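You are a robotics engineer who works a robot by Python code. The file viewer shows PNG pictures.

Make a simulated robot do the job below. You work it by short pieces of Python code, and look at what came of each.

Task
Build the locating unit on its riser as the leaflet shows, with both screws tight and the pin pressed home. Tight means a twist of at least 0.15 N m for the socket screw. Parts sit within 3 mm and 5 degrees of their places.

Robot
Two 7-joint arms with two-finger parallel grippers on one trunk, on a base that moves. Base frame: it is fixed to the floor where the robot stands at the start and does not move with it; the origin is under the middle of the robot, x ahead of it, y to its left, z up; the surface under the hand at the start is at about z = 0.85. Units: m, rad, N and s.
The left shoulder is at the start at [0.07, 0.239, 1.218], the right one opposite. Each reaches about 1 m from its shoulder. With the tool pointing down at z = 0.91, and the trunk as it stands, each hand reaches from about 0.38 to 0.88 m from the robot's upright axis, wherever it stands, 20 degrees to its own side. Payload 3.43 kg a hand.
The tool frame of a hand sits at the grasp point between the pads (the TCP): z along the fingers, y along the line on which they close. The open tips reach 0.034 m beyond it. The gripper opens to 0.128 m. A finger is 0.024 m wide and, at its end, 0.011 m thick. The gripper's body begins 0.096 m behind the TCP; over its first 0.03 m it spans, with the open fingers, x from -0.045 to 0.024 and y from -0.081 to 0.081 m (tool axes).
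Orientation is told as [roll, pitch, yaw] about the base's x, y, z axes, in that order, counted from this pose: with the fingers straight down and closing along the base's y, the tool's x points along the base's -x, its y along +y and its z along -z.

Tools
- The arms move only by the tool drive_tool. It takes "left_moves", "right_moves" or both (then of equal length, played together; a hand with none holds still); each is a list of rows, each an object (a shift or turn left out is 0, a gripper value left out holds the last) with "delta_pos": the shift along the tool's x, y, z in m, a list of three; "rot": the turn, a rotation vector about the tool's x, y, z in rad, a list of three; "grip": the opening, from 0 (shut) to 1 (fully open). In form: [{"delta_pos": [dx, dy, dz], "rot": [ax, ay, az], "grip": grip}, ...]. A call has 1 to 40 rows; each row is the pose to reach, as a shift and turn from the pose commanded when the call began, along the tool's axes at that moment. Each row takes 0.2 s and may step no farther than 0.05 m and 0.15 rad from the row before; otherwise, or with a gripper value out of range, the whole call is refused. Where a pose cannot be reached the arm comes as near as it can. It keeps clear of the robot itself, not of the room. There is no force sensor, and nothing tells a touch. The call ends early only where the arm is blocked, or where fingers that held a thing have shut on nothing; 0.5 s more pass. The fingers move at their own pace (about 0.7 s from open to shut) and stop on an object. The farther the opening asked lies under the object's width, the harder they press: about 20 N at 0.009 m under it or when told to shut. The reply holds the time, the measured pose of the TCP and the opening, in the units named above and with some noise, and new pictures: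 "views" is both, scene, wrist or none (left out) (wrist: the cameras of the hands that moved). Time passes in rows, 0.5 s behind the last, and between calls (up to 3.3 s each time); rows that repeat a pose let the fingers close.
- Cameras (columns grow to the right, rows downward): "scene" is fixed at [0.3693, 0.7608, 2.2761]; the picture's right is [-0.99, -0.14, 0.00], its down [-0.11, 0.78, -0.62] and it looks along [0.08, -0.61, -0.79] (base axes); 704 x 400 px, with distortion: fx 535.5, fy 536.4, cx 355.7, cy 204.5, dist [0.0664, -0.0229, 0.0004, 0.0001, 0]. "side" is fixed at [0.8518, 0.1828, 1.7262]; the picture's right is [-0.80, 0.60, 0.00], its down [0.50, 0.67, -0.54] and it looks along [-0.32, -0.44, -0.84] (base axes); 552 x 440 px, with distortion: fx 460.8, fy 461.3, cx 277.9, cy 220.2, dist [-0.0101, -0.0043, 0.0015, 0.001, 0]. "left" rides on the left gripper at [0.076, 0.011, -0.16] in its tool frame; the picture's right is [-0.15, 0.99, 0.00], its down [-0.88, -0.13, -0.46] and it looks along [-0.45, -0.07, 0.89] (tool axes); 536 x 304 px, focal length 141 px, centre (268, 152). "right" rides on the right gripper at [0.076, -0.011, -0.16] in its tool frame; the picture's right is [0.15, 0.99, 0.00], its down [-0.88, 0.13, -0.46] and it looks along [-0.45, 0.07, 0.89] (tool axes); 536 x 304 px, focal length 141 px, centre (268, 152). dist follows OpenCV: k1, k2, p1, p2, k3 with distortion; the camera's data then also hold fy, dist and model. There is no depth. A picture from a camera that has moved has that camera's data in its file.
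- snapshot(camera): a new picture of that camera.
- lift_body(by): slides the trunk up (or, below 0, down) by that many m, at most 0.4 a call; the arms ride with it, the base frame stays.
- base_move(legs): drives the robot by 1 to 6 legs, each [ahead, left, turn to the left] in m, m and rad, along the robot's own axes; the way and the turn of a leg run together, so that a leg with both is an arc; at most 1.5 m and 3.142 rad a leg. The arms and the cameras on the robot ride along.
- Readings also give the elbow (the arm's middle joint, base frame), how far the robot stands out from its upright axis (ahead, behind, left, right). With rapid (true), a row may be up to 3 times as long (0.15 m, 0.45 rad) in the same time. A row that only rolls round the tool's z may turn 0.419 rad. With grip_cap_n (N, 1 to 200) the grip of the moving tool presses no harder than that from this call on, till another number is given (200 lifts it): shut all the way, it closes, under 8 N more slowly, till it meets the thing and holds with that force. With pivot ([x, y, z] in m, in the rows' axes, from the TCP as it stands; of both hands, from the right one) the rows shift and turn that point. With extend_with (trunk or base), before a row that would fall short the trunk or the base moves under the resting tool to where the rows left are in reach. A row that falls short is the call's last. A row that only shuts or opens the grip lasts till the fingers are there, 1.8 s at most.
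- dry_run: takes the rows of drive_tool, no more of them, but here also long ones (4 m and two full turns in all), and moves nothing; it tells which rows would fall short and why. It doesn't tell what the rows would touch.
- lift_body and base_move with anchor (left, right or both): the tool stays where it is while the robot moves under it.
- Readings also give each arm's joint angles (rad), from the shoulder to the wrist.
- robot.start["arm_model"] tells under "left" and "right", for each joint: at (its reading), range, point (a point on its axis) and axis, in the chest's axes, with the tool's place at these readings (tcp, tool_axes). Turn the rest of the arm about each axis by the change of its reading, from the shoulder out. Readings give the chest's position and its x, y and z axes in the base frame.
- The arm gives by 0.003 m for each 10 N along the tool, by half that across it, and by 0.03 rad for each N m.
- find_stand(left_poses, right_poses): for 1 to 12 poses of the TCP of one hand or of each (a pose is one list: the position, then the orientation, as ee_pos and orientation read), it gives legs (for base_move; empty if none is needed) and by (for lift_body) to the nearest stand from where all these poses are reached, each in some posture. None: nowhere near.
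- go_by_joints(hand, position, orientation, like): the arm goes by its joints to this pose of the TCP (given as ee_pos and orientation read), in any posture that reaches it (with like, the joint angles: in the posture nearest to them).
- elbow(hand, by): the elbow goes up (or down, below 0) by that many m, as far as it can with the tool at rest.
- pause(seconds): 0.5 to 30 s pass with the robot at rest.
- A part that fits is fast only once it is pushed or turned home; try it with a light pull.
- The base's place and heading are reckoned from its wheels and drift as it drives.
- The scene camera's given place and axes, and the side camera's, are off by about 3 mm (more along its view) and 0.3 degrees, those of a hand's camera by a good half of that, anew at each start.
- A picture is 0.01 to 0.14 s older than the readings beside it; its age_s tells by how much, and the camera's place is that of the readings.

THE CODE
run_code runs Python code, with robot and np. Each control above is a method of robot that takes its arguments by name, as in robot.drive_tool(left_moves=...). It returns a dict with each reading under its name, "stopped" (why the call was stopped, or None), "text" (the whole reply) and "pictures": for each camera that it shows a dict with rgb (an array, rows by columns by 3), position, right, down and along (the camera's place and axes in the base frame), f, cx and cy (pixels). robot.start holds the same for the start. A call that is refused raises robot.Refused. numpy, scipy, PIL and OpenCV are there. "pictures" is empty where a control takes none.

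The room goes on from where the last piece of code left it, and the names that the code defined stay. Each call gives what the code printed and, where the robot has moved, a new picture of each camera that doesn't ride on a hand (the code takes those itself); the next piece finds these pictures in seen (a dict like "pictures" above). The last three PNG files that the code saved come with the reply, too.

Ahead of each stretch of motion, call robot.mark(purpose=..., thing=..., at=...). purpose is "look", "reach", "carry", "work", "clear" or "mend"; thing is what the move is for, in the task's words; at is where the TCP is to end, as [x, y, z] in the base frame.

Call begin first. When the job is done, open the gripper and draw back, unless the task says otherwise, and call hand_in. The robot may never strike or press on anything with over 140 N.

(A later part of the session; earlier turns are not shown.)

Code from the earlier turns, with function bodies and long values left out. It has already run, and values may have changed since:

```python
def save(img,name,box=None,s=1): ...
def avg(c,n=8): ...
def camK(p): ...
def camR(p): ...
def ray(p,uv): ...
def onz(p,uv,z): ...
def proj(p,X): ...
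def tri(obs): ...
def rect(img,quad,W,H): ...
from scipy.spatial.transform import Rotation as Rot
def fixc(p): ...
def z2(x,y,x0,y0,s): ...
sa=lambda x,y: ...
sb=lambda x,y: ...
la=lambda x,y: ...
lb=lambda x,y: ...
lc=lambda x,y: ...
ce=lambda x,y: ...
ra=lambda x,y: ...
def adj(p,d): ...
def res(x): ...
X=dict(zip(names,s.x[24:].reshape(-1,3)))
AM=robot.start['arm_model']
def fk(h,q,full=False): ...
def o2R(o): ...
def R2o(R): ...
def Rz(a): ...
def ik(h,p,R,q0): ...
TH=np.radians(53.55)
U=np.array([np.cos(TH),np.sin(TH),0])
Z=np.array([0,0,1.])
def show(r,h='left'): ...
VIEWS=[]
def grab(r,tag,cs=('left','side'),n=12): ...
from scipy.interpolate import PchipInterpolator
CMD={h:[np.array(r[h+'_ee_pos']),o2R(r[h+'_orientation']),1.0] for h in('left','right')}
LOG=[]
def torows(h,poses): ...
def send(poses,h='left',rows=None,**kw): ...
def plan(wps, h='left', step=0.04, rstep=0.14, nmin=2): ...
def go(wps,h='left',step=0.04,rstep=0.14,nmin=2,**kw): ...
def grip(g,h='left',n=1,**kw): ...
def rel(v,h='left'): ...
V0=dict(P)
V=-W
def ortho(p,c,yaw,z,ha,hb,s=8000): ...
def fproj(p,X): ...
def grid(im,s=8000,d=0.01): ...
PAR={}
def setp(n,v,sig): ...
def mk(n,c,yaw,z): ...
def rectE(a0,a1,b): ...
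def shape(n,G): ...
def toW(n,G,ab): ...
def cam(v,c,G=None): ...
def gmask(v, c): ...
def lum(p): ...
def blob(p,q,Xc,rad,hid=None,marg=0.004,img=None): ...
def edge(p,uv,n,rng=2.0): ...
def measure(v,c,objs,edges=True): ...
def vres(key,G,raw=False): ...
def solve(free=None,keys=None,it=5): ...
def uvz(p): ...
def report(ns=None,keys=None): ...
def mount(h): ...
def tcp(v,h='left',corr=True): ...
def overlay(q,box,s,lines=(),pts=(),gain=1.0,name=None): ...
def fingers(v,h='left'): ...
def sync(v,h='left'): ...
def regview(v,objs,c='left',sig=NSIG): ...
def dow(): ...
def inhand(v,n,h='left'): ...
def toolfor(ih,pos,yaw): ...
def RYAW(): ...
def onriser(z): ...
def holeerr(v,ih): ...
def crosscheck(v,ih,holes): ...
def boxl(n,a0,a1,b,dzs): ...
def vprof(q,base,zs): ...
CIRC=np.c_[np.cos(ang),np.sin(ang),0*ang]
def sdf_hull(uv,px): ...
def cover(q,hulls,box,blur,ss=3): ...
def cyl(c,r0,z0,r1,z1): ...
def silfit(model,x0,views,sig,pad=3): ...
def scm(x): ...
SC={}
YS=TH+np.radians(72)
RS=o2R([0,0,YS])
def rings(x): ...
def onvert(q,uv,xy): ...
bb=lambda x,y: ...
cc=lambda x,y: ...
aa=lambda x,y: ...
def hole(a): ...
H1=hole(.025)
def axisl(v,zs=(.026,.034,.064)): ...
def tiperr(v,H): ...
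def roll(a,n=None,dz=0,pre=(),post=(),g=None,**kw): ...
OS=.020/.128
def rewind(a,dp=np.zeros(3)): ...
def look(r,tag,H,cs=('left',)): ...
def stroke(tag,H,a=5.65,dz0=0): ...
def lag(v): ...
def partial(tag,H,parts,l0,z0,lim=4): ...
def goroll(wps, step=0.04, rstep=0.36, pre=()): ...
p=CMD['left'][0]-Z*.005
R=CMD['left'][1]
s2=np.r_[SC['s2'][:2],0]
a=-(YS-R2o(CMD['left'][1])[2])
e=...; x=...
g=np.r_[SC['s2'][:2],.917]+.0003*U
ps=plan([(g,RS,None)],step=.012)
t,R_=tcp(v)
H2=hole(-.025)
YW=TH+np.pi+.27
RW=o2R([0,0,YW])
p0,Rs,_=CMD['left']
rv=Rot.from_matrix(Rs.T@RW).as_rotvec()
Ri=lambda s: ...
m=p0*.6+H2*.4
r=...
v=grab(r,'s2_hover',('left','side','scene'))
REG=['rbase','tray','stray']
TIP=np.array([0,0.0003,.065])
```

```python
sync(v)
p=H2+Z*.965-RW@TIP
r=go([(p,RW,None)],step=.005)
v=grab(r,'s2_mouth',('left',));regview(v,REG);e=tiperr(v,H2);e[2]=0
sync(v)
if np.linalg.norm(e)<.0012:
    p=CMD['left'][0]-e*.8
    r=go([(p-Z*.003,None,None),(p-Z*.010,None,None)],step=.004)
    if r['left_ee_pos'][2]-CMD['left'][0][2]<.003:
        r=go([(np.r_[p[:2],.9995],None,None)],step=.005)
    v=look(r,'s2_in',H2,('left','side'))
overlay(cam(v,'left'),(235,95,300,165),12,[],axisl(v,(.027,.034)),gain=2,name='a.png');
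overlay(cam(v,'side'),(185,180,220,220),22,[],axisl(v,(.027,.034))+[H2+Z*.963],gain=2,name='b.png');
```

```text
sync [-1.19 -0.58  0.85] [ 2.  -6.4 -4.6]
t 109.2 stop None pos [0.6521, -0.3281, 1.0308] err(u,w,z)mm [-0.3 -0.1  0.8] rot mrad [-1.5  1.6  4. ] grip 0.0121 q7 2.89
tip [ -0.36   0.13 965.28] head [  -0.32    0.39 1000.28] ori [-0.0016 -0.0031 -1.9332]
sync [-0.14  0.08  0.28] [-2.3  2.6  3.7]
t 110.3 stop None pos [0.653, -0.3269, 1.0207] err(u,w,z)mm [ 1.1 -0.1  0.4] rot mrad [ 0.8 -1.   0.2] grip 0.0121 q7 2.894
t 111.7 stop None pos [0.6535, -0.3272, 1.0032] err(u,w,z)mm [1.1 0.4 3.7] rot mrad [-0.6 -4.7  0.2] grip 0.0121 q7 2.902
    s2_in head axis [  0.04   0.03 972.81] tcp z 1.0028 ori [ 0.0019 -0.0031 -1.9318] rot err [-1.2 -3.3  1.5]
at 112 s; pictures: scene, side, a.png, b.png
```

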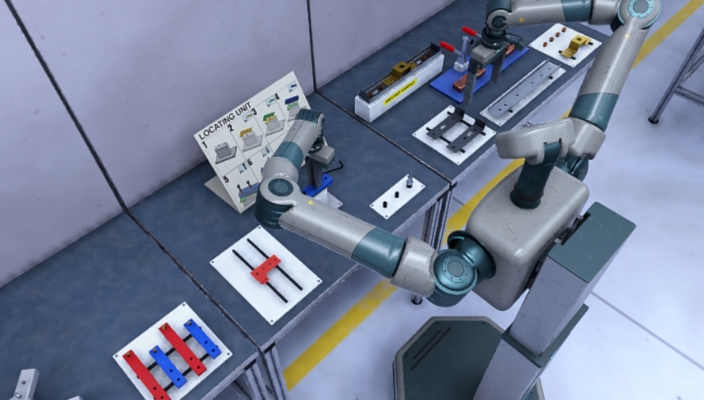

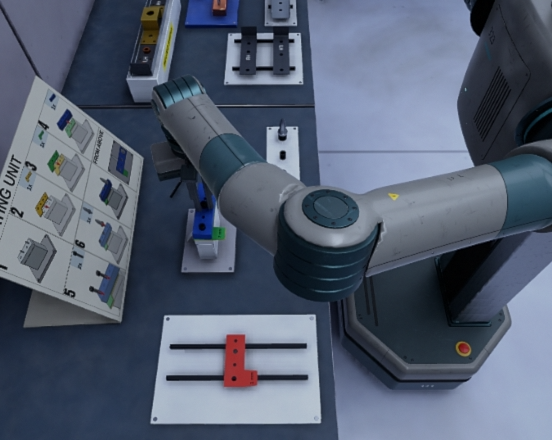

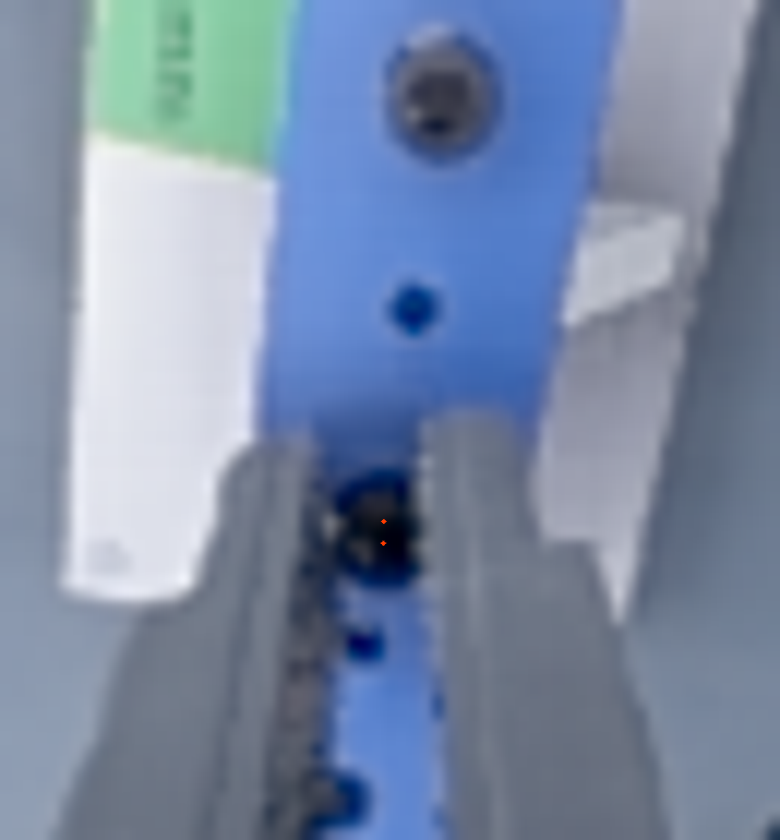

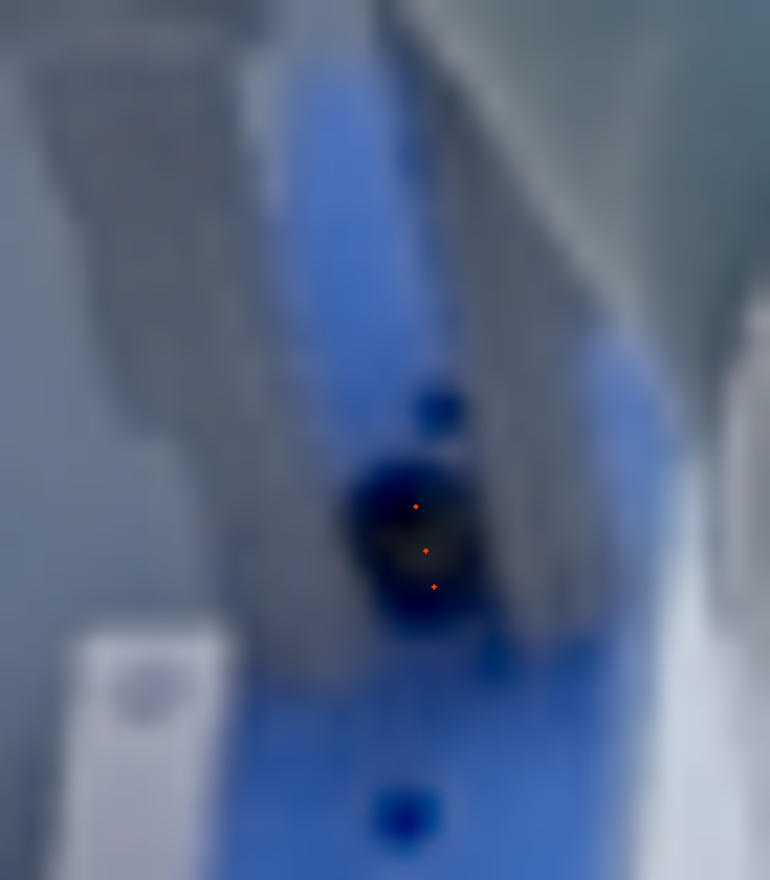

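```python
def look(r,tag,H,cs=('left',)):
    v=grab(r,tag,cs,n=24);regview(v,REG);t,R=tcp(v);v['lag']=Rot.from_matrix(R@CMD['left'][1].T).as_rotvec()*1e3
    print('   ',tag,'head axis',uvz(t+R@[0,0,.03]-H),'tcp z',round(t[2],4),'rot err',np.round(v['lag'],1));return v
robot.mark(purpose='work',thing='second screw',at=[float(H2[0]),float(H2[1]),1.0])
z0=tcp(v)[0][2]
r=roll(5.65);v=look(r,'s2_t1',H2);adv=z0-tcp(v)[0][2];print(adv)
def stroke(tag,H,a=5.65,dz=0,b=None):
    p0,R0_,g0=CMD['left'];n=int(np.ceil(a/.41));d=[0,0,float(-dz)]
    rows=[{'delta_pos':d,'rot':[0,0,0],'grip':0.}] if dz else []
    rows+=[{'delta_pos':d,'rot':[0,0,0],'grip':OS}]+[{'delta_pos':d,'rot':[0,0,float(-a*i/n)],'grip':OS} for i in range(1,n+1)]
    rows+=[{'delta_pos':d,'rot':[0,0,float(-a)],'grip':g} for g in(OS,0.)]
    r=send([(p0+R0_@d,R0_@Rz(-a),0.)],rows=rows)
    v1=look(r,tag+'_g',H);z0=(tcp(v1)[0][2],r['left_ee_pos'][2])
    r=roll(b or a)
    v2=look(r,tag+'_t',H);z1=(tcp(v2)[0][2],r['left_ee_pos'][2])
    adv=(np.array(z0)-z1)*1e3;print('>>>',tag,'advance',adv);return r,v1,v2,adv
if adv>.0006:
    for k in (2,3,4):
        r,v1,v,adv=stroke('s2_%d'%k,H2,dz=.002 if k==2 else 0)
        if adv[0]<.4:break
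overlay(cam(v,'left'),(235,85,320,160),12,[],[],gain=2,name='a.png');
```

```text
t 115.0 stop None pos [0.6529, -0.3269, 1.0015] err(u,w,z)mm [ 1.  -0.2  2. ] rot mrad [-4.3 -1.3  3. ] grip 0.012 q7 -2.723
    s2_t1 head axis [  0.04  -0.02 971.05] tcp z 1.0011 rot err [-5.2 -1.4  4. ]
0.001755492828621641
t 119.4 stop None pos [0.6532, -0.327, 1.001] err(u,w,z)mm [ 1.1  0.1 -0.5] rot mrad [-0.6 -4.7  2.2] grip 0.0116 q7 2.901
    s2_2_g head axis [  0.35   0.01 970.93] tcp z 1.0009 rot err [-2.6 -3.   2. ]
t 122.9 stop None pos [0.6528, -0.3272, 1.0004] err(u,w,z)mm [ 0.7 -0.1 -1.1] rot mrad [1.2 1.2 0. ] grip 0.0116 q7 -2.728
    s2_2_t head axis [  0.03   0.12 969.73] tcp z 0.9997 rot err [-0.7  0.4 -1.4]
>>> s2_2 advance [1.1956 0.6   ]
t 127.3 stop None pos [0.6535, -0.327, 1.0013] err(u,w,z)mm [ 1.3  0.3 -0.2] rot mrad [-0.8 -7.9 -2.8] grip 0.0123 q7 2.904
    s2_3_g head axis [  0.25  -0.05 971.1 ] tcp z 1.0011 rot err [-2.7 -5.1 -1.9]
t 130.8 stop None pos [0.6532, -0.3277, 0.9999] err(u,w,z)mm [ 0.6  0.5 -1.6] rot mrad [-0.4 -0.3 -5. ] grip 0.0123 q7 -2.73
    s2_3_t head axis [  0.05   0.18 969.57] tcp z 0.9996 rot err [-1.3 -0.5 -4.3]
>>> s2_3 advance [1.5312 1.4   ]
t 135.1 stop None pos [0.653, -0.3279, 1.0009] err(u,w,z)mm [ 0.3  0.5 -0.6] rot mrad [-6.6 -3.5  0.3] grip 0.012 q7 2.904
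    s2_4_g head axis [ -0.26  -0.18 970.98] tcp z 1.001 rot err [-6.7 -3.4  1.2]
t 138.5 stop None pos [0.6548, -0.3269, 0.9993] err(u,w,z)mm [ 2.2  1.3 -2.2] rot mrad [-5.1  1.6 -3. ] grip 0.012 q7 -2.728
    s2_4_t head axis [ -0.07  -0.35 969.53] tcp z 0.9995 rot err [-5.8  1.6 -2. ]
>>> s2_4 advance [1.4525 1.6   ]
at 138 s; pictures: scene, side, a.png
```

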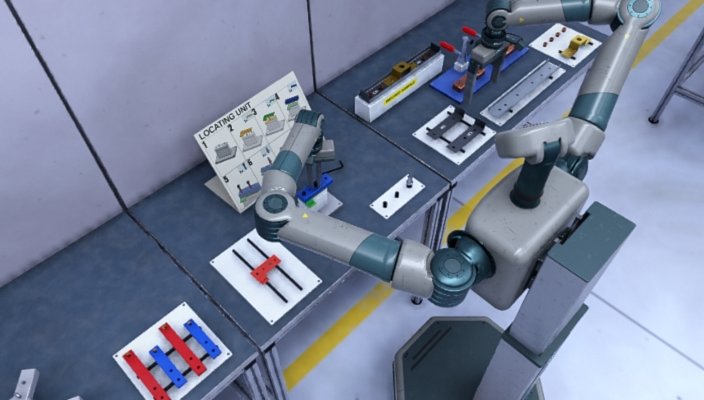

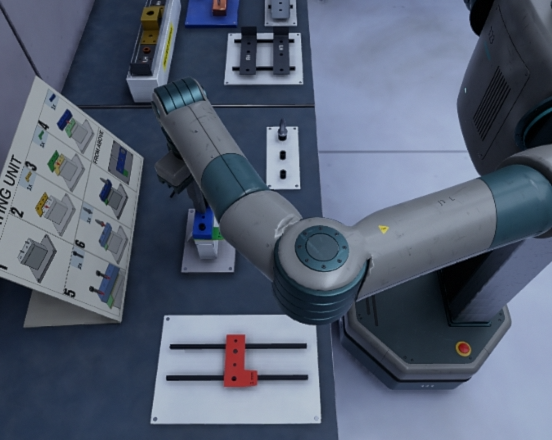

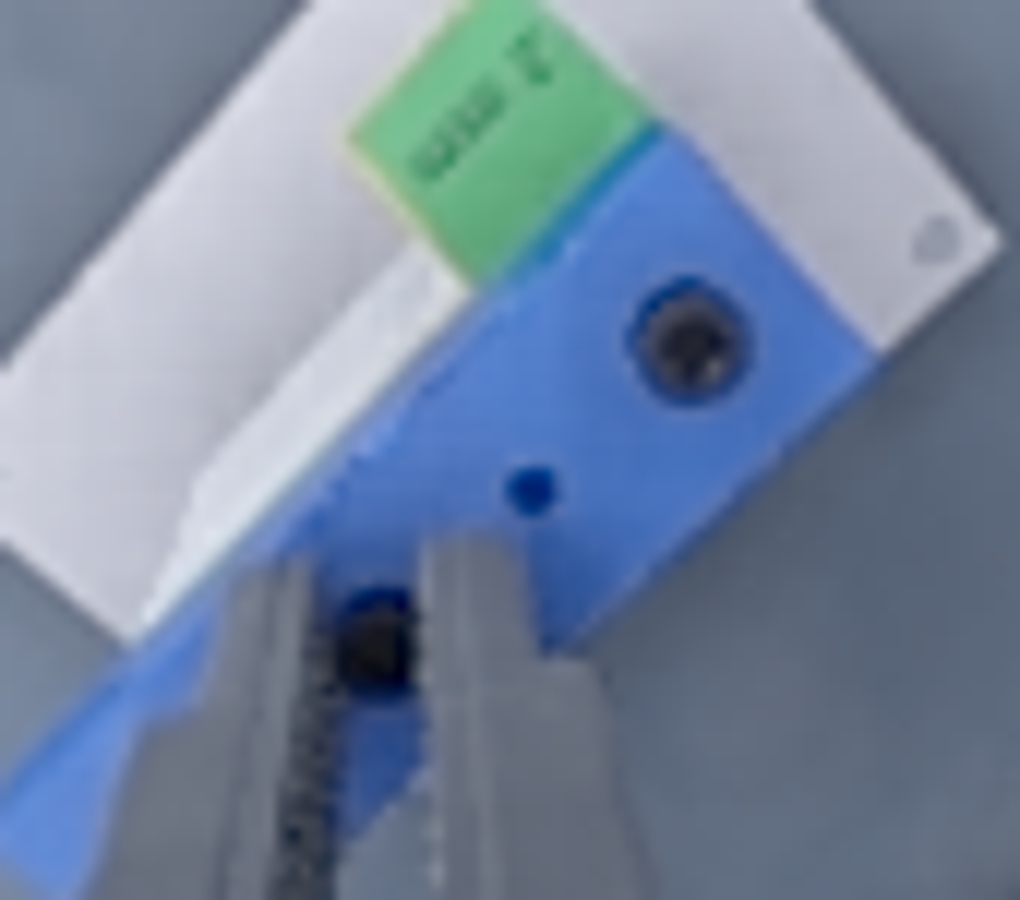

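```python
r,v1,v,adv=stroke('s2_5',H2,a=3.6,b=2.85)
print(r['text'])
overlay(cam(v,'left'),(235,85,330,160),12,[],[],gain=2,name='a.png');
overlay(cam(v1,'left'),(205,95,300,175),12,[],[],gain=2,name='b.png');
```

```text
t 141.8 stop None pos [0.6521, -0.327, 1.0014] err(u,w,z)mm [ 0.5 -0.8 -0.1] rot mrad [-2.5 -0.2 -1. ] grip 0.0124 q7 0.864
    s2_5_g head axis [  0.1    1.15 971.12] tcp z 1.0011 rot err [-2.4  0.7 -0.5]
t 143.8 stop None pos [0.6521, -0.3273, 1.001] err(u,w,z)mm [ 0.2 -0.6 -0.5] rot mrad [-6.4  0.4  0. ] grip 0.0117 q7 -1.977
    s2_5_t head axis [ -0.04   0.42 970.57] tcp z 1.0006 rot err [-6.2  0.6  0.4]
>>> s2_5 advance [0.5522 0.4   ]
clock: 143.8
left_ee_pos: [0.6521, -0.3273, 1.001]
left_orientation: [-0.009, -0.002, -0.55]
left_grip_width: 0.0117
left_joint angles: [1.66, 0.489, -1.644, 1.567, -1.494, 1.529, -1.977]
left_elbow: [0.668, 0.0172, 1.2477]
right_ee_pos: [0.1662, -0.6159, 1.1963]
right_orientation: [0.002, 0.001, -0.642]
right_grip_width: 0.1283
right_joint angles: [-0.199, 2.213, 0.414, 2.075, -0.942, 1.403, -2.491]
right_elbow: [-0.1712, -0.5906, 1.4708]
left joints allow a turn about the tool's z of: [0.873, -5.061]
trunk travel left (down, up): [-0.694, 0.246]
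robot x, y, heading: [0.0492, -0.0412, -0.641]
stands out: [0.708, 0.299, 0.485, 0.665]
chest position: [0.0529, -0.0408, 1.2142]
chest axes: [[0.8012, -0.5984, -0.0036], [0.5984, 0.8012, 0.0011], [0.0023, -0.003, 1.0]]
at 144 s; pictures: scene, side, a.png, b.png
```

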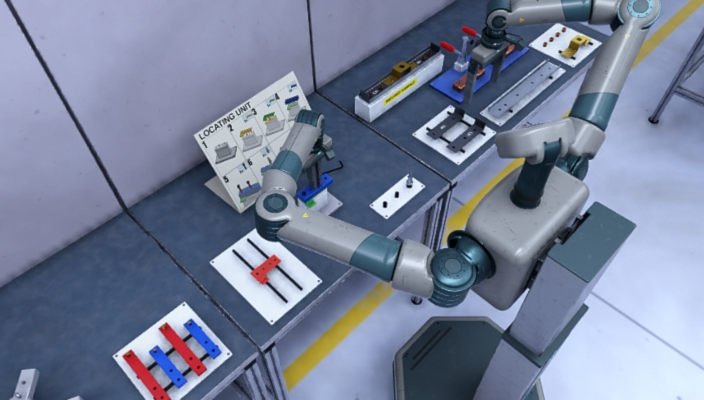

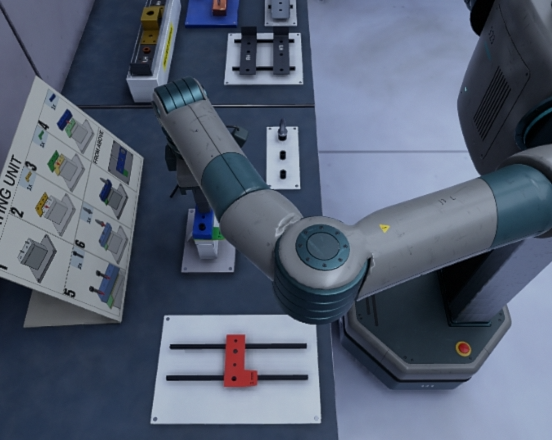

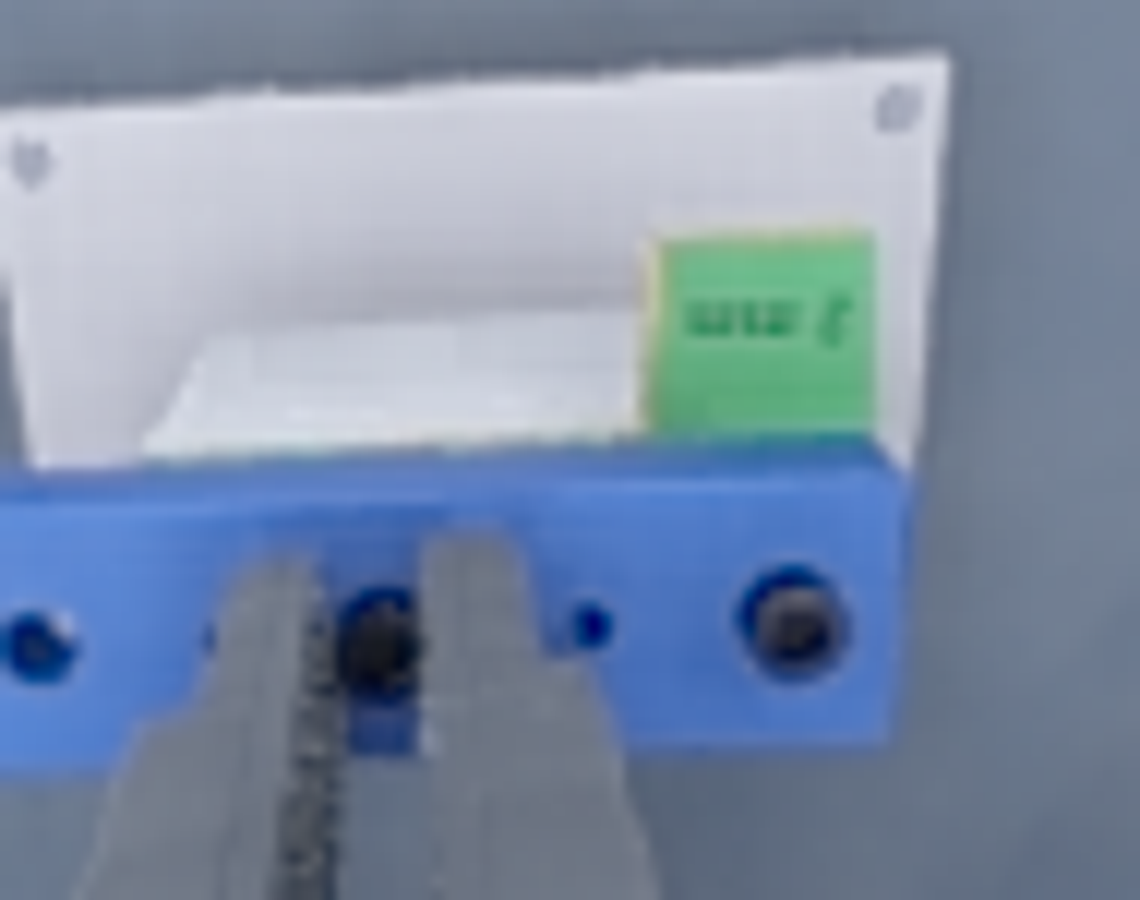

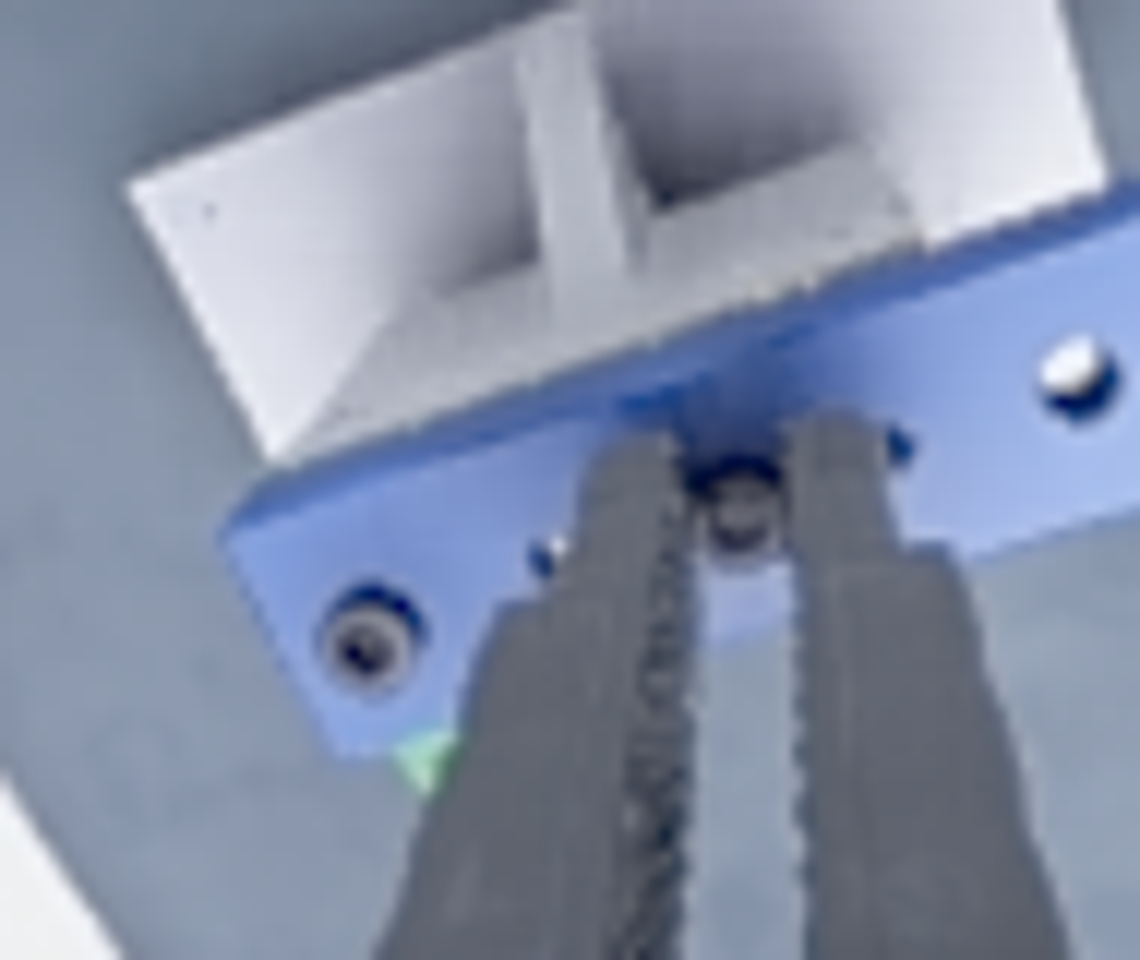

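```python
VT={x['tag']:x for x in VIEWS}
def rod(a,b,rad):
    d=(b-a)/np.linalg.norm(b-a);e1=np.cross(d,[.3,.5,.8]);e1/=np.linalg.norm(e1);e2=np.cross(d,e1)
    c=(CIRC[::2,:1]*e1+CIRC[::2,1:2]*e2)*rad;return np.r_[a+c,b+c]
def keyline(c,l,s,L,S,rb): return [c+l*L]+[c+rb*(l+s)-rb*(s*np.cos(t)+l*np.sin(t)) for t in np.linspace(0,np.pi/2,4)]+[c+s*S]
def keyh(c,l,s,L,S,rad,rb):
    pts=keyline(c,l,s,L,S,rb);return [rod(a,b,rad) for a,b in zip(pts[:-1],pts[1:])]
def dirv(a): return np.array([np.cos(a),np.sin(a),0])
def keym(x): return keyh(x[:3],dirv(x[3]*10),dirv(x[3]*10-np.pi/2),x[4],x[5],x[6],x[7])
c=Rz(PAR['odo'][2])@X['kC']+[*PAR['odo'][:2],0]
KV=[(V0,'side'),(V0,'left'),(VIEWS[0],'left'),(VIEWS[1],'scene'),(VT['yel_hover'],'left'),(VT['yel_down'],'left'),(VT['grn_rel'],'left'),(V0,'right')]
KEY,e=silfit(keym,np.array([c[0],c[1],.850,np.radians(31.6)/10,.088,.033,.0028,.006]),KV,.004,3)
print(uvz(KEY[:3]),np.degrees(KEY[3]*10),KEY[4:]*1e3,e)
kl=dirv(KEY[3]*10);ks=dirv(KEY[3]*10-np.pi/2);KL=[np.array(keyline(KEY[:3],kl,ks,KEY[4],KEY[5],KEY[7]))]
for x in VIEWS:
    if 'left' in x:
        uv=fproj(cam(x,'left'),KL[0]);m=gmask(x,'left')
        if (uv>2).all() and (uv<[533,301]).all() and not m[uv[:,1].astype(int),uv[:,0].astype(int)].any(): print(x['tag'],uv[[0,2,-1]].round().tolist())
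overlay(cam(VT['grn_rel'],'left'),(150,0,240,90),12,KL,gain=2,name='a.png');
save(VT['s2_5_g']['left']['rgb'],'b.png',None,2.5)
```

```text
[ -64.42 -786.64  851.39] 31.59917893961614 [90.435  32.5821  2.8445  8.9352] 1.1558849859060705
stand [[273.0, 154.0], [251.0, 149.0], [248.0, 156.0]]
s1_5b_p0 [[180.0, 93.0], [151.0, 43.0], [134.0, 47.0]]
s2_5_g [[301.0, 45.0], [349.0, 46.0], [357.0, 23.0]]
s2_5_t [[229.0, 160.0], [195.0, 151.0], [192.0, 161.0]]
at 144 s; pictures: a.png, b.png
```

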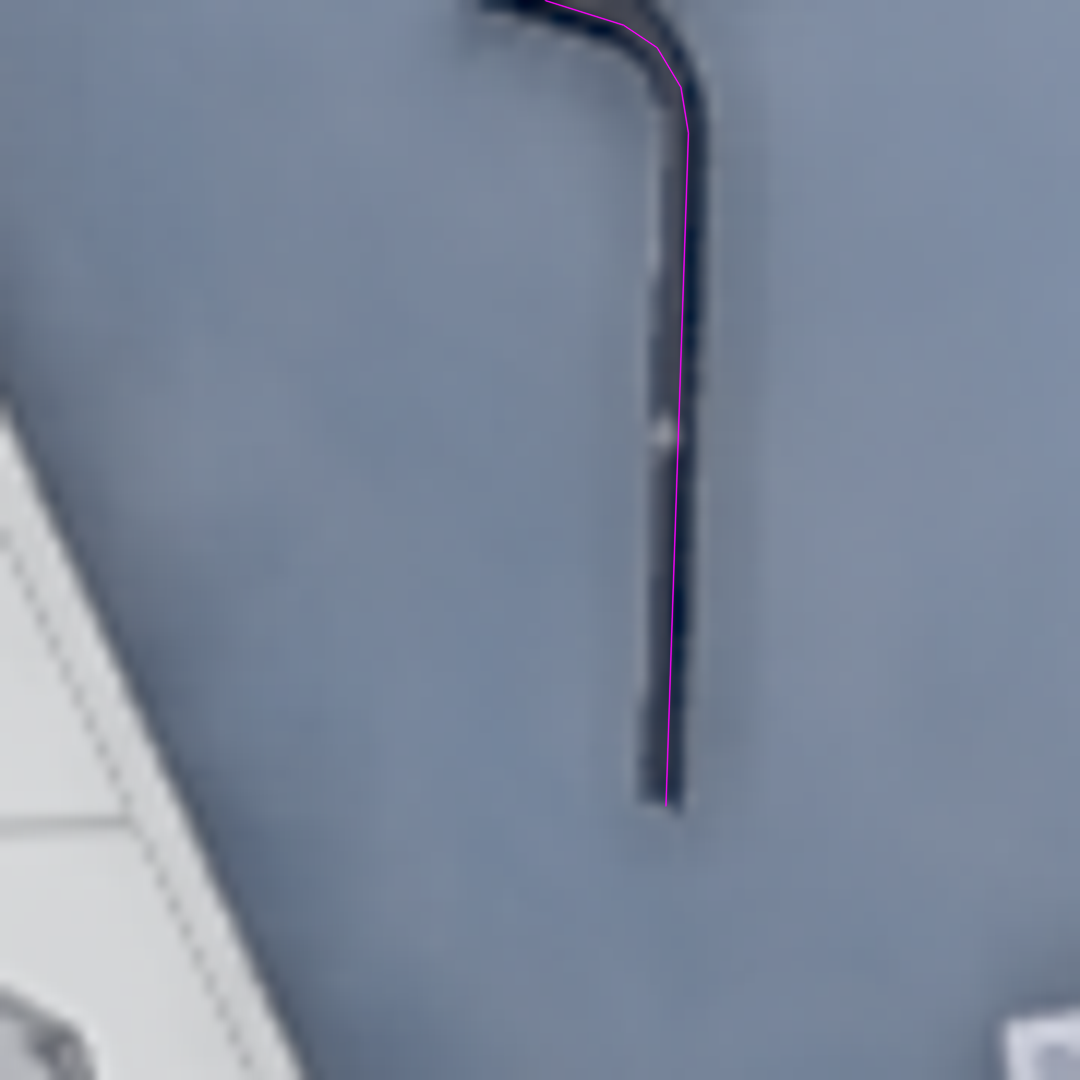

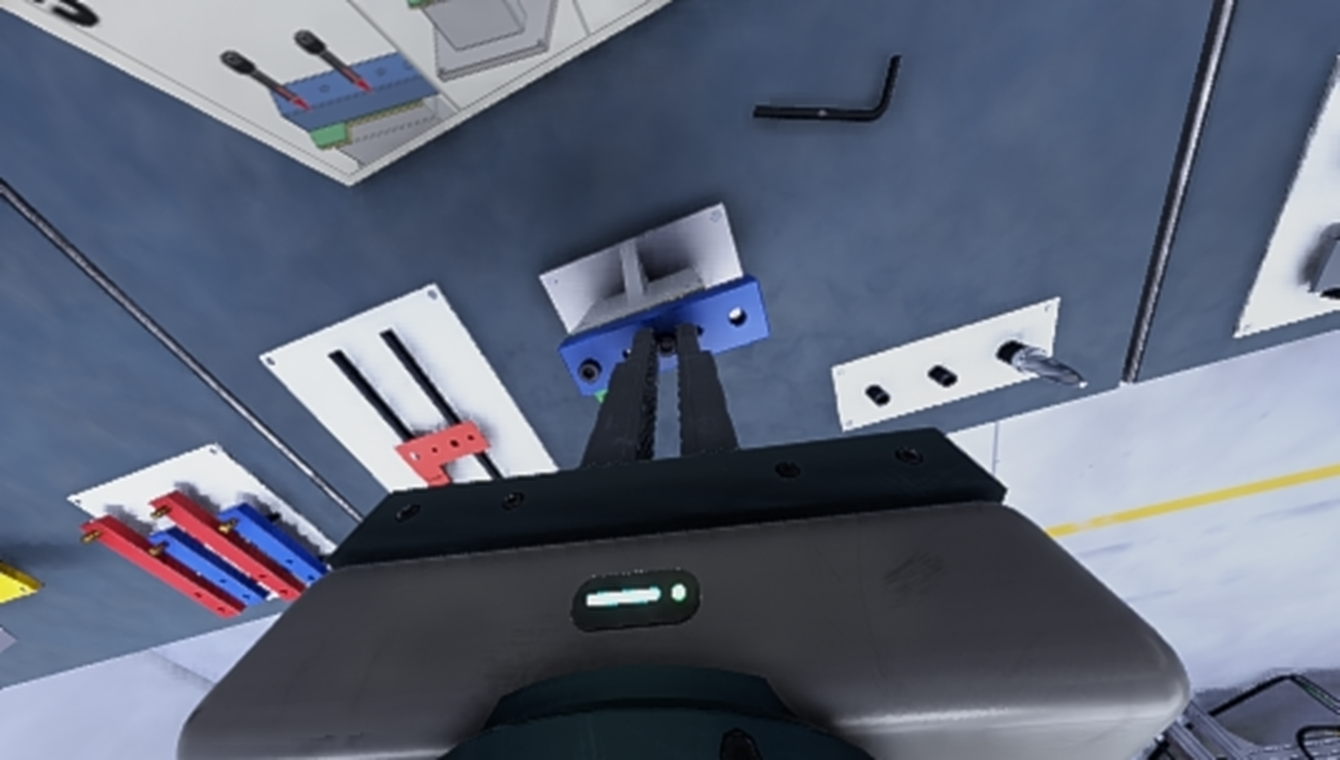

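```python
KEY,e=silfit(keym,KEY,KV[:2]+KV[4:7]+[(VT['s1_5b_p0'],'left'),(VT['s2_5_g'],'left'),(VT['s2_5_t'],'left')],.004,3)
print(uvz(KEY[:3]),np.degrees(KEY[3]*10),KEY[4:]*1e3,e)
kl=dirv(KEY[3]*10);ks=dirv(KEY[3]*10-np.pi/2);KL=[np.array(keyline(KEY[:3],kl,ks,KEY[4],KEY[5],KEY[7]))]
CMD['right']=[np.mean([x[2]['right_ee_pos'] for x in LOG],0),o2R([.002,.001,-.642]),1.0]
RP=o2R([0,0,KEY[3]*10-np.pi]);gk=KEY[:3]+.068*kl;gk[2]=.8475+.0357
zr=dirv(TH+.087);RH=np.c_[np.cross(-Z,zr),-Z,zr]
KC=H2+Z*1.055;ph=KC+.068*RH[:,0]-.033*zr
ps=plan([(gk+Z*.12-.03*U+.02*V,None,None),(gk+Z*.03,RP,.03/.128)],'right')
seq=[(gk+Z*.12-.03*U+.02*V,RP,.3),(gk,RP,.3),(gk+Z*.1,RP,0),(ph-.08*zr+Z*.005,RH,0),(ph,RH,0),(ph-.12*zr,RH,.2)]
print(robot.dry_run(right_moves=torows('right',seq))['text'])
Rb=np.array(r['chest axes']).T;cb=np.array(r['chest position']);q=np.array(r['right_joint angles'])
for p_,R_,_ in seq:
    q,e=ik('right',Rb.T@(p_-cb),Rb.T@R_,q);pp=fk('right',q,True)[2];print(np.round(q,2),round(e,4),uvz(p_),uvz(Rb@pp[3]+cb),uvz(Rb@pp[5]+cb))
```

```text
[ -64.64 -786.72  851.35] 31.594679148170748 [90.6412 32.6845  2.8896  9.0983] 1.3319482064796127
right hand would fall short: row 1, 2, 3, 4, 5, 6 (row 1: joint 1, 2 at its end (1 is at the shoulder); short by 0.203 m and 0.785 rad; another posture of the arm reaches the last pose; with extend_with the robot looks for a place from which the rows are in reach)
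[-1.15  2.57  0.93  1.79 -1.45  0.43 -0.03] 0.9852 [ -31.57 -792.14 1003.2 ] [-452.65 -479.24 1348.84] [-204.83 -663.49 1211.15]
[-1.15  2.57  0.74  1.86 -1.76  0.2   0.24] 1.7382 [  -1.57 -812.14  883.2 ] [-456.16 -479.03 1343.68] [-234.16 -641.78 1147.34]
[-1.15  2.57  0.89  1.81 -1.54  0.31  0.05] 1.2941 [  -1.57 -812.14  983.2 ] [-453.33 -479.26 1347.71] [-209.8  -658.8  1196.78]
[-1.15  2.57  0.81  1.76 -2.11 -0.29  2.22] 0.9235 [  17.19 -797.44 1060.  ] [-454.83 -479.19 1345.46] [-234.96 -672.67 1176.5 ]
[-1.15  2.57  0.9   1.86 -1.85 -0.15  1.97] 1.3892 [  96.88 -790.49 1055.  ] [-453.17 -479.26 1347.98] [-200.8  -644.5  1195.24]
[-1.15  2.57  0.74  1.7  -2.18 -0.4   2.28] 0.7774 [ -22.66 -800.92 1055.  ] [-456.18 -479.02 1343.66] [-261.08 -687.55 1162.61]
at 144 s; pictures: scene, side
```

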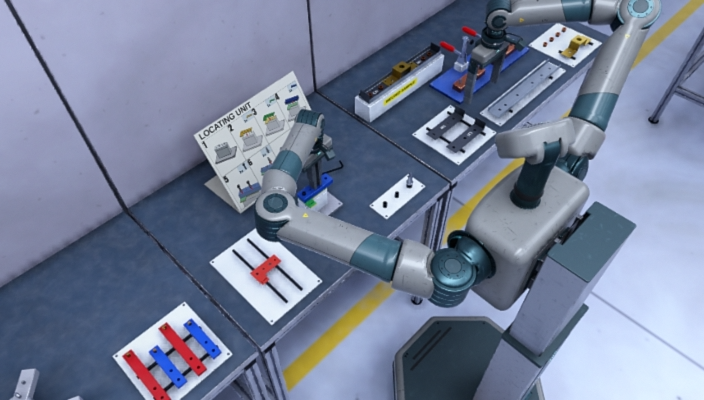

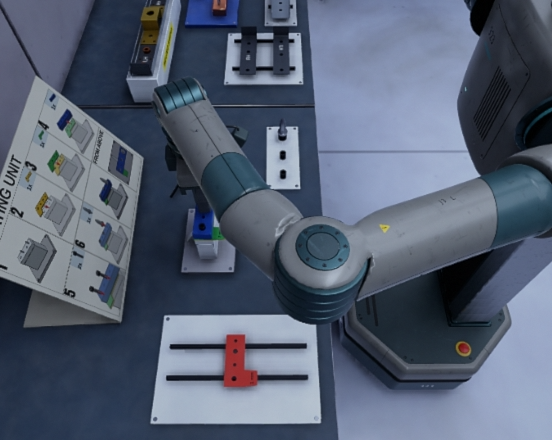

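```python
rng=np.random.default_rng(0);lo,hi=np.array(AM['right']['range']).T
q0=np.array(r['right_joint angles']);sols=[]
for i in range(40):
    q,e=ik('right',Rb.T@(gk-cb),Rb.T@RP,rng.uniform(lo,hi)*.9)
    if e<.01: sols.append(q);print(np.round(q,2),uvz(Rb@fk('right',q,True)[2][3]+cb))
```

```text
[ 1.75 -0.15 -2.57  0.83 -0.63  1.05 -0.58] [-159.69 -550.46 1263.73]
[ 1.08 -0.21 -0.41  0.83 -2.86  1.89 -0.73] [-140.28 -512.85 1044.16]
[ 1.14 -0.12 -0.69  0.83 -2.55  1.83 -0.6 ] [-171.85 -526.01 1059.37]
[ 1.14 -0.12 -0.69  0.83 -2.55  1.83 -0.6 ] [-171.5  -525.8  1058.97]
[ 1.36  0.02 -1.39  0.83 -1.84  1.56 -0.4 ] [-217.84 -552.19 1131.83]
[ 1.24 -0.03 -1.04  0.83  0.96 -1.71  2.67] [-201.77 -541.11 1091.7 ]
[ 1.57  0.   -1.93  0.83 -1.32  1.3  -0.4 ] [-211.7  -559.68 1200.72]
[ 1.59 -0.01 -2.    0.83 -1.26  1.27 -0.41] [-208.49 -559.64 1208.35]
[ 1.1  -0.16 -0.54  0.83 -2.71  1.86 -0.66] [-155.9  -519.09 1049.97]
[ 1.48  0.02 -1.69  0.83  1.59 -1.42  2.76] [-218.63 -558.04 1170.65]
[ 1.57 -0.   -1.94  0.83 -1.32  1.3  -0.4 ] [-211.13 -559.67 1201.65]
[ 1.17 -0.08 -0.82  0.83 -2.41  1.79 -0.54] [-184.66 -531.98 1069.96]
[ 1.07 -0.23 -0.36  0.83  0.22 -1.89  2.39] [-133.83 -510.54 1042.89]
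[ 1.61 -0.02 -2.06  0.83 -1.19  1.24 -0.42] [-204.67 -559.38 1216.25]
[ 1.11 -0.14 -0.6   0.83 -2.65  1.85 -0.64] [-162.12 -521.76 1053.28]
[ 1.46  0.02 -1.66  0.83 -1.59  1.43 -0.38] [-219.54 -557.6  1166.23]
[ 1.23 -0.04 -1.    0.83  0.91 -1.73  2.66] [-198.52 -539.28 1086.76]
[ 1.05 -0.4   0.1   0.83 -0.3  -1.88  2.16] [ -77.25 -491.13 1045.28]
[ 1.48  0.02 -1.7   0.83  1.59 -1.41  2.76] [-218.75 -558.09 1171.09]
[ 1.35  0.02 -1.36  0.83  1.27 -1.57  2.74] [-216.65 -551.4  1128.21]
[ 1.51  0.02 -1.78  0.83 -1.48  1.38 -0.38] [-217.39 -558.93 1181.17]
[ 1.05 -0.4   0.1   0.83  2.84  1.88 -0.99] [ -77.21 -490.98 1045.  ]
at 144 s; pictures: none, as the robot has not moved
```

```python
pa=gk+Z*.12-.02*U+.03*V
qa,e=ik('right',Rb.T@(pa-cb),Rb.T@RP,np.array([1.65,.2,-1.6,1.1,-1.5,1.5,-.4]));print(qa,e)
for s in np.linspace(0,1,11):
    p_,R_,pp=fk('right',q0+(qa-q0)*s,True);print(uvz(Rb@p_+cb),uvz(Rb@R_[:,2]/1e3),uvz(Rb@pp[3]+cb),uvz(Rb@pp[5]+cb))
q=qa
for p_,R_,_ in seq[1:]:
    q,e=ik('right',Rb.T@(p_-cb),Rb.T@R_,q);pp=fk('right',q,True)[2];print(np.round(q,2),round(e,4),uvz(p_),uvz(Rb@pp[3]+cb),uvz(Rb@pp[5]+cb))
```

```text
[ 1.6377  0.1542 -1.6302  1.1066 -1.4895  1.5565 -0.2431] 8.34666632693842e-06
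[-394.17 -495.03 1197.74] [ 0. -0. -1.] [-575.06 -211.47 1470.68] [-394.49 -494.95 1433.74]
[-469.11 -500.12 1181.17] [ 0.15 -0.09 -0.98] [-625.05 -163.9  1401.45] [-504.75 -479.67 1413.57]
[-517.55 -507.72 1135.1 ] [ 0.3  -0.15 -0.94] [-656.64 -144.69 1316.86] [-588.13 -473.28 1357.65]
[-528.73 -528.94 1071.22] [ 0.44 -0.17 -0.88] [-668.14 -157.5  1229.6 ] [-632.07 -489.94 1279.77]
[-499.4  -566.55 1006.41] [ 0.55 -0.14 -0.82] [-659.03 -200.6  1152.79] [-630.15 -534.14 1200.19]
[-434.45 -614.75  955.75] [ 0.63 -0.06 -0.77] [-629.98 -267.2  1097.71] [-583.   -599.55 1138.49]
[-345.45 -663.42  927.29] [ 0.64  0.04 -0.76] [-582.75 -346.68 1071.9 ] [-497.75 -672.03 1107.35]
[-247.53 -704.14  921.14] [ 0.59  0.13 -0.8 ] [-520.06 -426.54 1078.01] [-386.1  -735.39 1109.6 ]
[-155.27 -734.57  933.02] [ 0.45  0.18 -0.87] [-445.34 -494.51 1113.5 ] [-261.67 -777.23 1139.31]
[ -78.86 -758.63  959.72] [ 0.25  0.14 -0.96] [-362.43 -540.57 1171.34] [-137.1  -792.26 1185.94]
[ -21.59 -782.14 1003.22] [-0.  0. -1.] [-275.37 -558.47 1241.38] [ -21.78 -782.11 1239.23]
[ 1.48  0.02 -1.69  0.83 -1.56  1.42 -0.38] 0.0001 [  -1.57 -812.14  883.2 ] [-219.01 -557.98 1169.91] [  -1.78 -812.09 1119.23]
[ 1.61  0.04 -1.64  0.88 -1.5   1.54 -0.36] 0.0 [  -1.57 -812.14  983.2 ] [-227.46 -560.45 1227.2 ] [  -1.77 -812.1  1219.23]
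[ 1.07  0.31 -0.87  1.   -0.74  1.19  0.15] 0.0001 [  17.19 -797.44 1060.  ] [-346.96 -506.27 1034.74] [-217.95 -817.8  1059.96]
[ 1.08  0.19 -0.91  0.99 -0.78  1.09  0.15] 0.0 [  96.88 -790.49 1055.  ] [-299.4  -514.59 1030.24] [-138.26 -810.82 1054.94]
[ 1.07  0.35 -0.86  0.97 -0.72  1.26  0.12] 0.0 [ -22.66 -800.92 1055.  ] [-365.72 -501.32 1036.68] [-257.8  -821.24 1054.94]
at 144 s; pictures: none, as the robot has not moved
```

```python
sync(v)
RL=o2R([0,0,TH+.087-np.pi/2]);WAIT=H2+.085*U+.01*V+Z*1.11;OK_=.028/.128
robot.mark(purpose='clear',thing='second screw',at=WAIT.tolist())
p0,R_,_=CMD['left'];CMD['left'][2]=OK_
r=send([(p0,R_,OK_)]+plan([(p0+Z*.025,None,None),(WAIT,RL,None)]))
v=grab(r,'wait',('left','side','scene'),n=24);regview(v,REG)
pa=gk-.07*U+.10*V;pa[2]=1.14
qa,e=ik('right',Rb.T@(pa-cb),Rb.T@RP,np.array([1.75,.4,-1.55,1.4,-1.45,1.7,-.1]));print(qa,e)
robot.mark(purpose='reach',thing='hex key',at=gk.tolist())
try:
    r=robot.go_by_joints(hand='right',position=pa.tolist(),orientation=R2o(RP).tolist(),like=qa.tolist());print(r['text'])
    CMD['right']=[pa,RP,1.]
except robot.Refused as e: print(e)
overlay(cam(v,'left'),(180,80,300,150),11,[],[],gain=2,name='a.png');
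```

```text
sync [ 0.14  0.23 -0.93] [-6.2  0.6  0.4]
t 145.8 stop None pos [0.6957, -0.2528, 1.1112] err(u,w,z)mm [ 1.1 -0.1  1.2] rot mrad [ 1.8  4.8 -2.8] grip 0.0277 q7 -2.1
[ 1.8014  0.3358 -1.5027  1.4186 -1.3745  1.7439 -0.0856] 8.301939685440895e-06
clock: 153.1
left_ee_pos: [0.6962, -0.2518, 1.1096]
left_orientation: [-0.001, 0.005, -0.552]
left_grip_width: 0.0277
left_joint angles: [1.822, 0.641, -1.597, 1.588, -1.368, 1.689, -2.094]
left_elbow: [0.6703, 0.085, 1.3012]
right_ee_pos: [0.5297, -0.4806, 1.1414]
right_orientation: [0.001, 0.003, -2.591]
right_grip_width: 0.1283
right_joint angles: [1.796, 0.344, -1.48, 1.445, -1.384, 1.756, -0.065]
right_elbow: [0.2179, -0.6034, 1.3097]
trunk travel left (down, up): [-0.694, 0.246]
robot x, y, heading: [0.0492, -0.0412, -0.641]
stands out: [0.73, 0.299, 0.544, 0.427]
chest position: [0.0547, -0.04, 1.2142]
chest axes: [[0.8012, -0.5983, -0.0048], [0.5983, 0.8012, -0.0005], [0.0042, -0.0024, 1.0]]
at 153 s; pictures: scene, side, a.png
```

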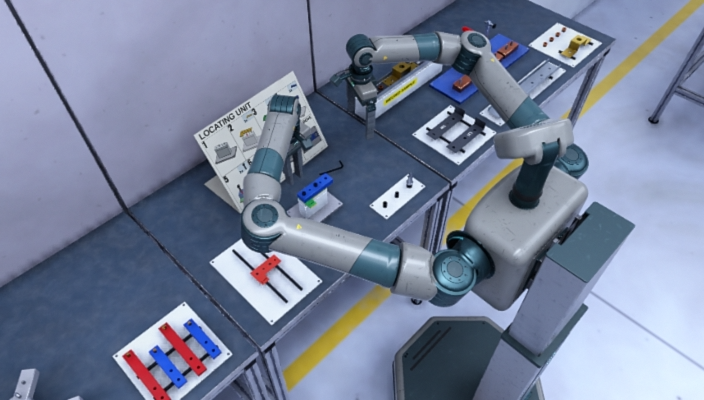

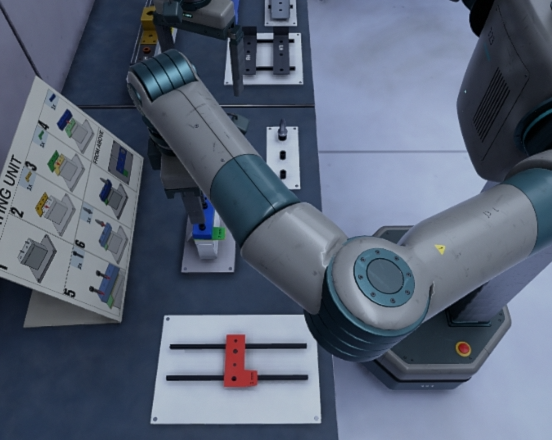

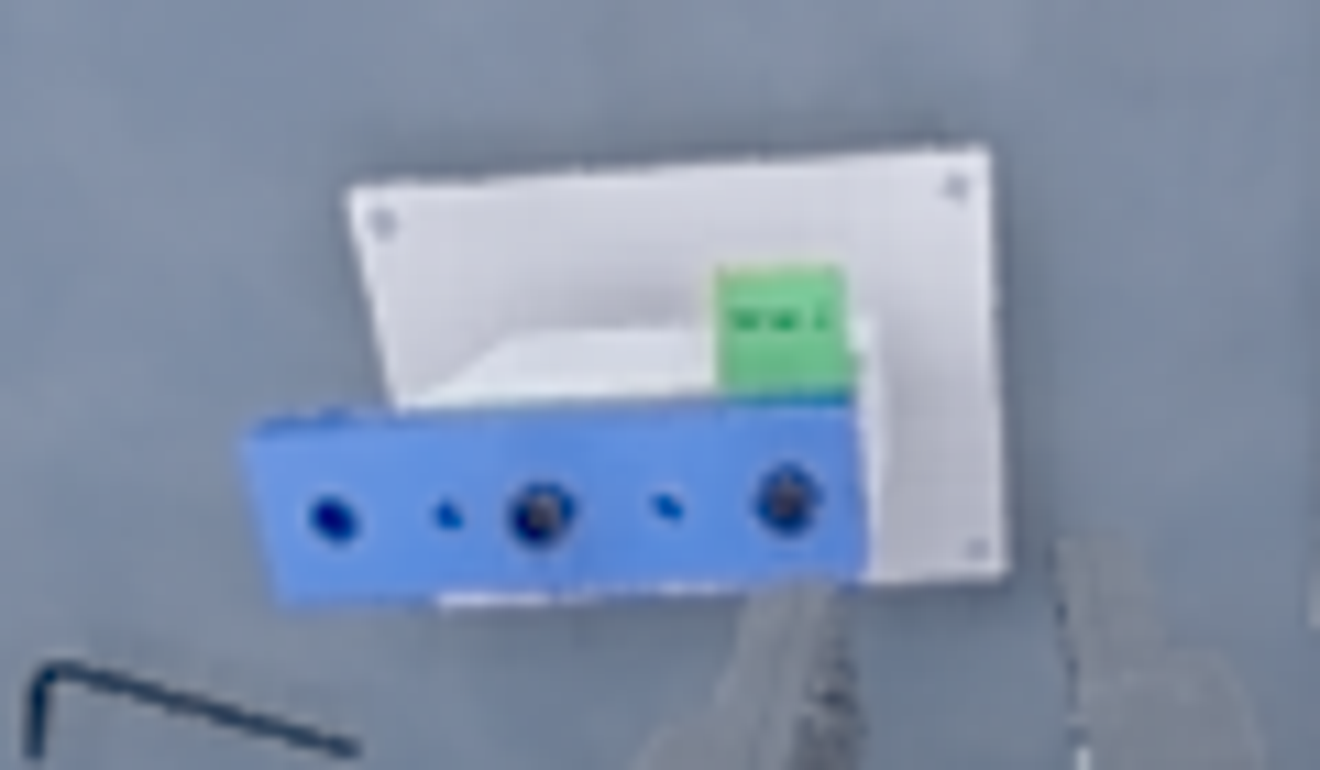

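```python
v=grab(r,'r_high',('left','right'));regview(v,['rbase','stray'],'right');regview(v,REG)
print(robot.dry_run(right_moves=torows('right',seq))['text'])
r=go([(gk+Z*.11-.008*U+.008*V,RP,.04/.128),(gk+Z*.022,RP,.024/.128)],'right')
v=grab(r,'above_key',('left','right','scene','side'))
regview(v,['rbase','stray'],'right');regview(v,REG);solve(it=3)
report(['he_right','n_above_keyright'],[('above_key','right'),('r_high','right')])
t,R_=tcp(v,'right');print(uvz(t-CMD['right'][0]),R2o(R_)-R2o(RP),r['right_joint angles'])
save(v['right']['rgb'],'a.png',None,2.5)
overlay(cam(v,'right'),(225,95,325,190),10,KL+fingers(v,'right'),gain=2,name='b.png');
overlay(cam(v,'left'),(120,80,260,190),8,KL+fingers(v,'right'),gain=2,name='c.png');
```

```text
every row is in reach
t 155.5 stop None pos [0.6514, -0.4834, 0.906] err(u,w,z)mm [-0.3 -1.   0.8] rot mrad [ 0.3  1.4 -2.8] grip 0.0228 q7 -0.34
he_right [ 0.13  0.22  1.53 -0.74 -0.42 -0.98] +- [0.54 0.66 0.64 1.53 1.26 1.18]
n_above_keyright [ 0.27  0.62  0.36  1.92 -0.16  0.86] +- [0.48 0.47 0.54 1.65 1.57 1.49]
('above_key', 'right') [('rbaseE', 25, 0.13), ('strayE', 4, 0.34)]
('r_high', 'right') [('rbaseE', 28, 0.24), ('strayE', 32, 0.38)]
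[0.01 0.98 1.05] [-0.0013 -0.0014 -0.0033] [1.489, 0.049, -1.62, 0.897, -1.606, 1.475, -0.34]
at 156 s; pictures: scene, side, a.png, b.png, c.png
```

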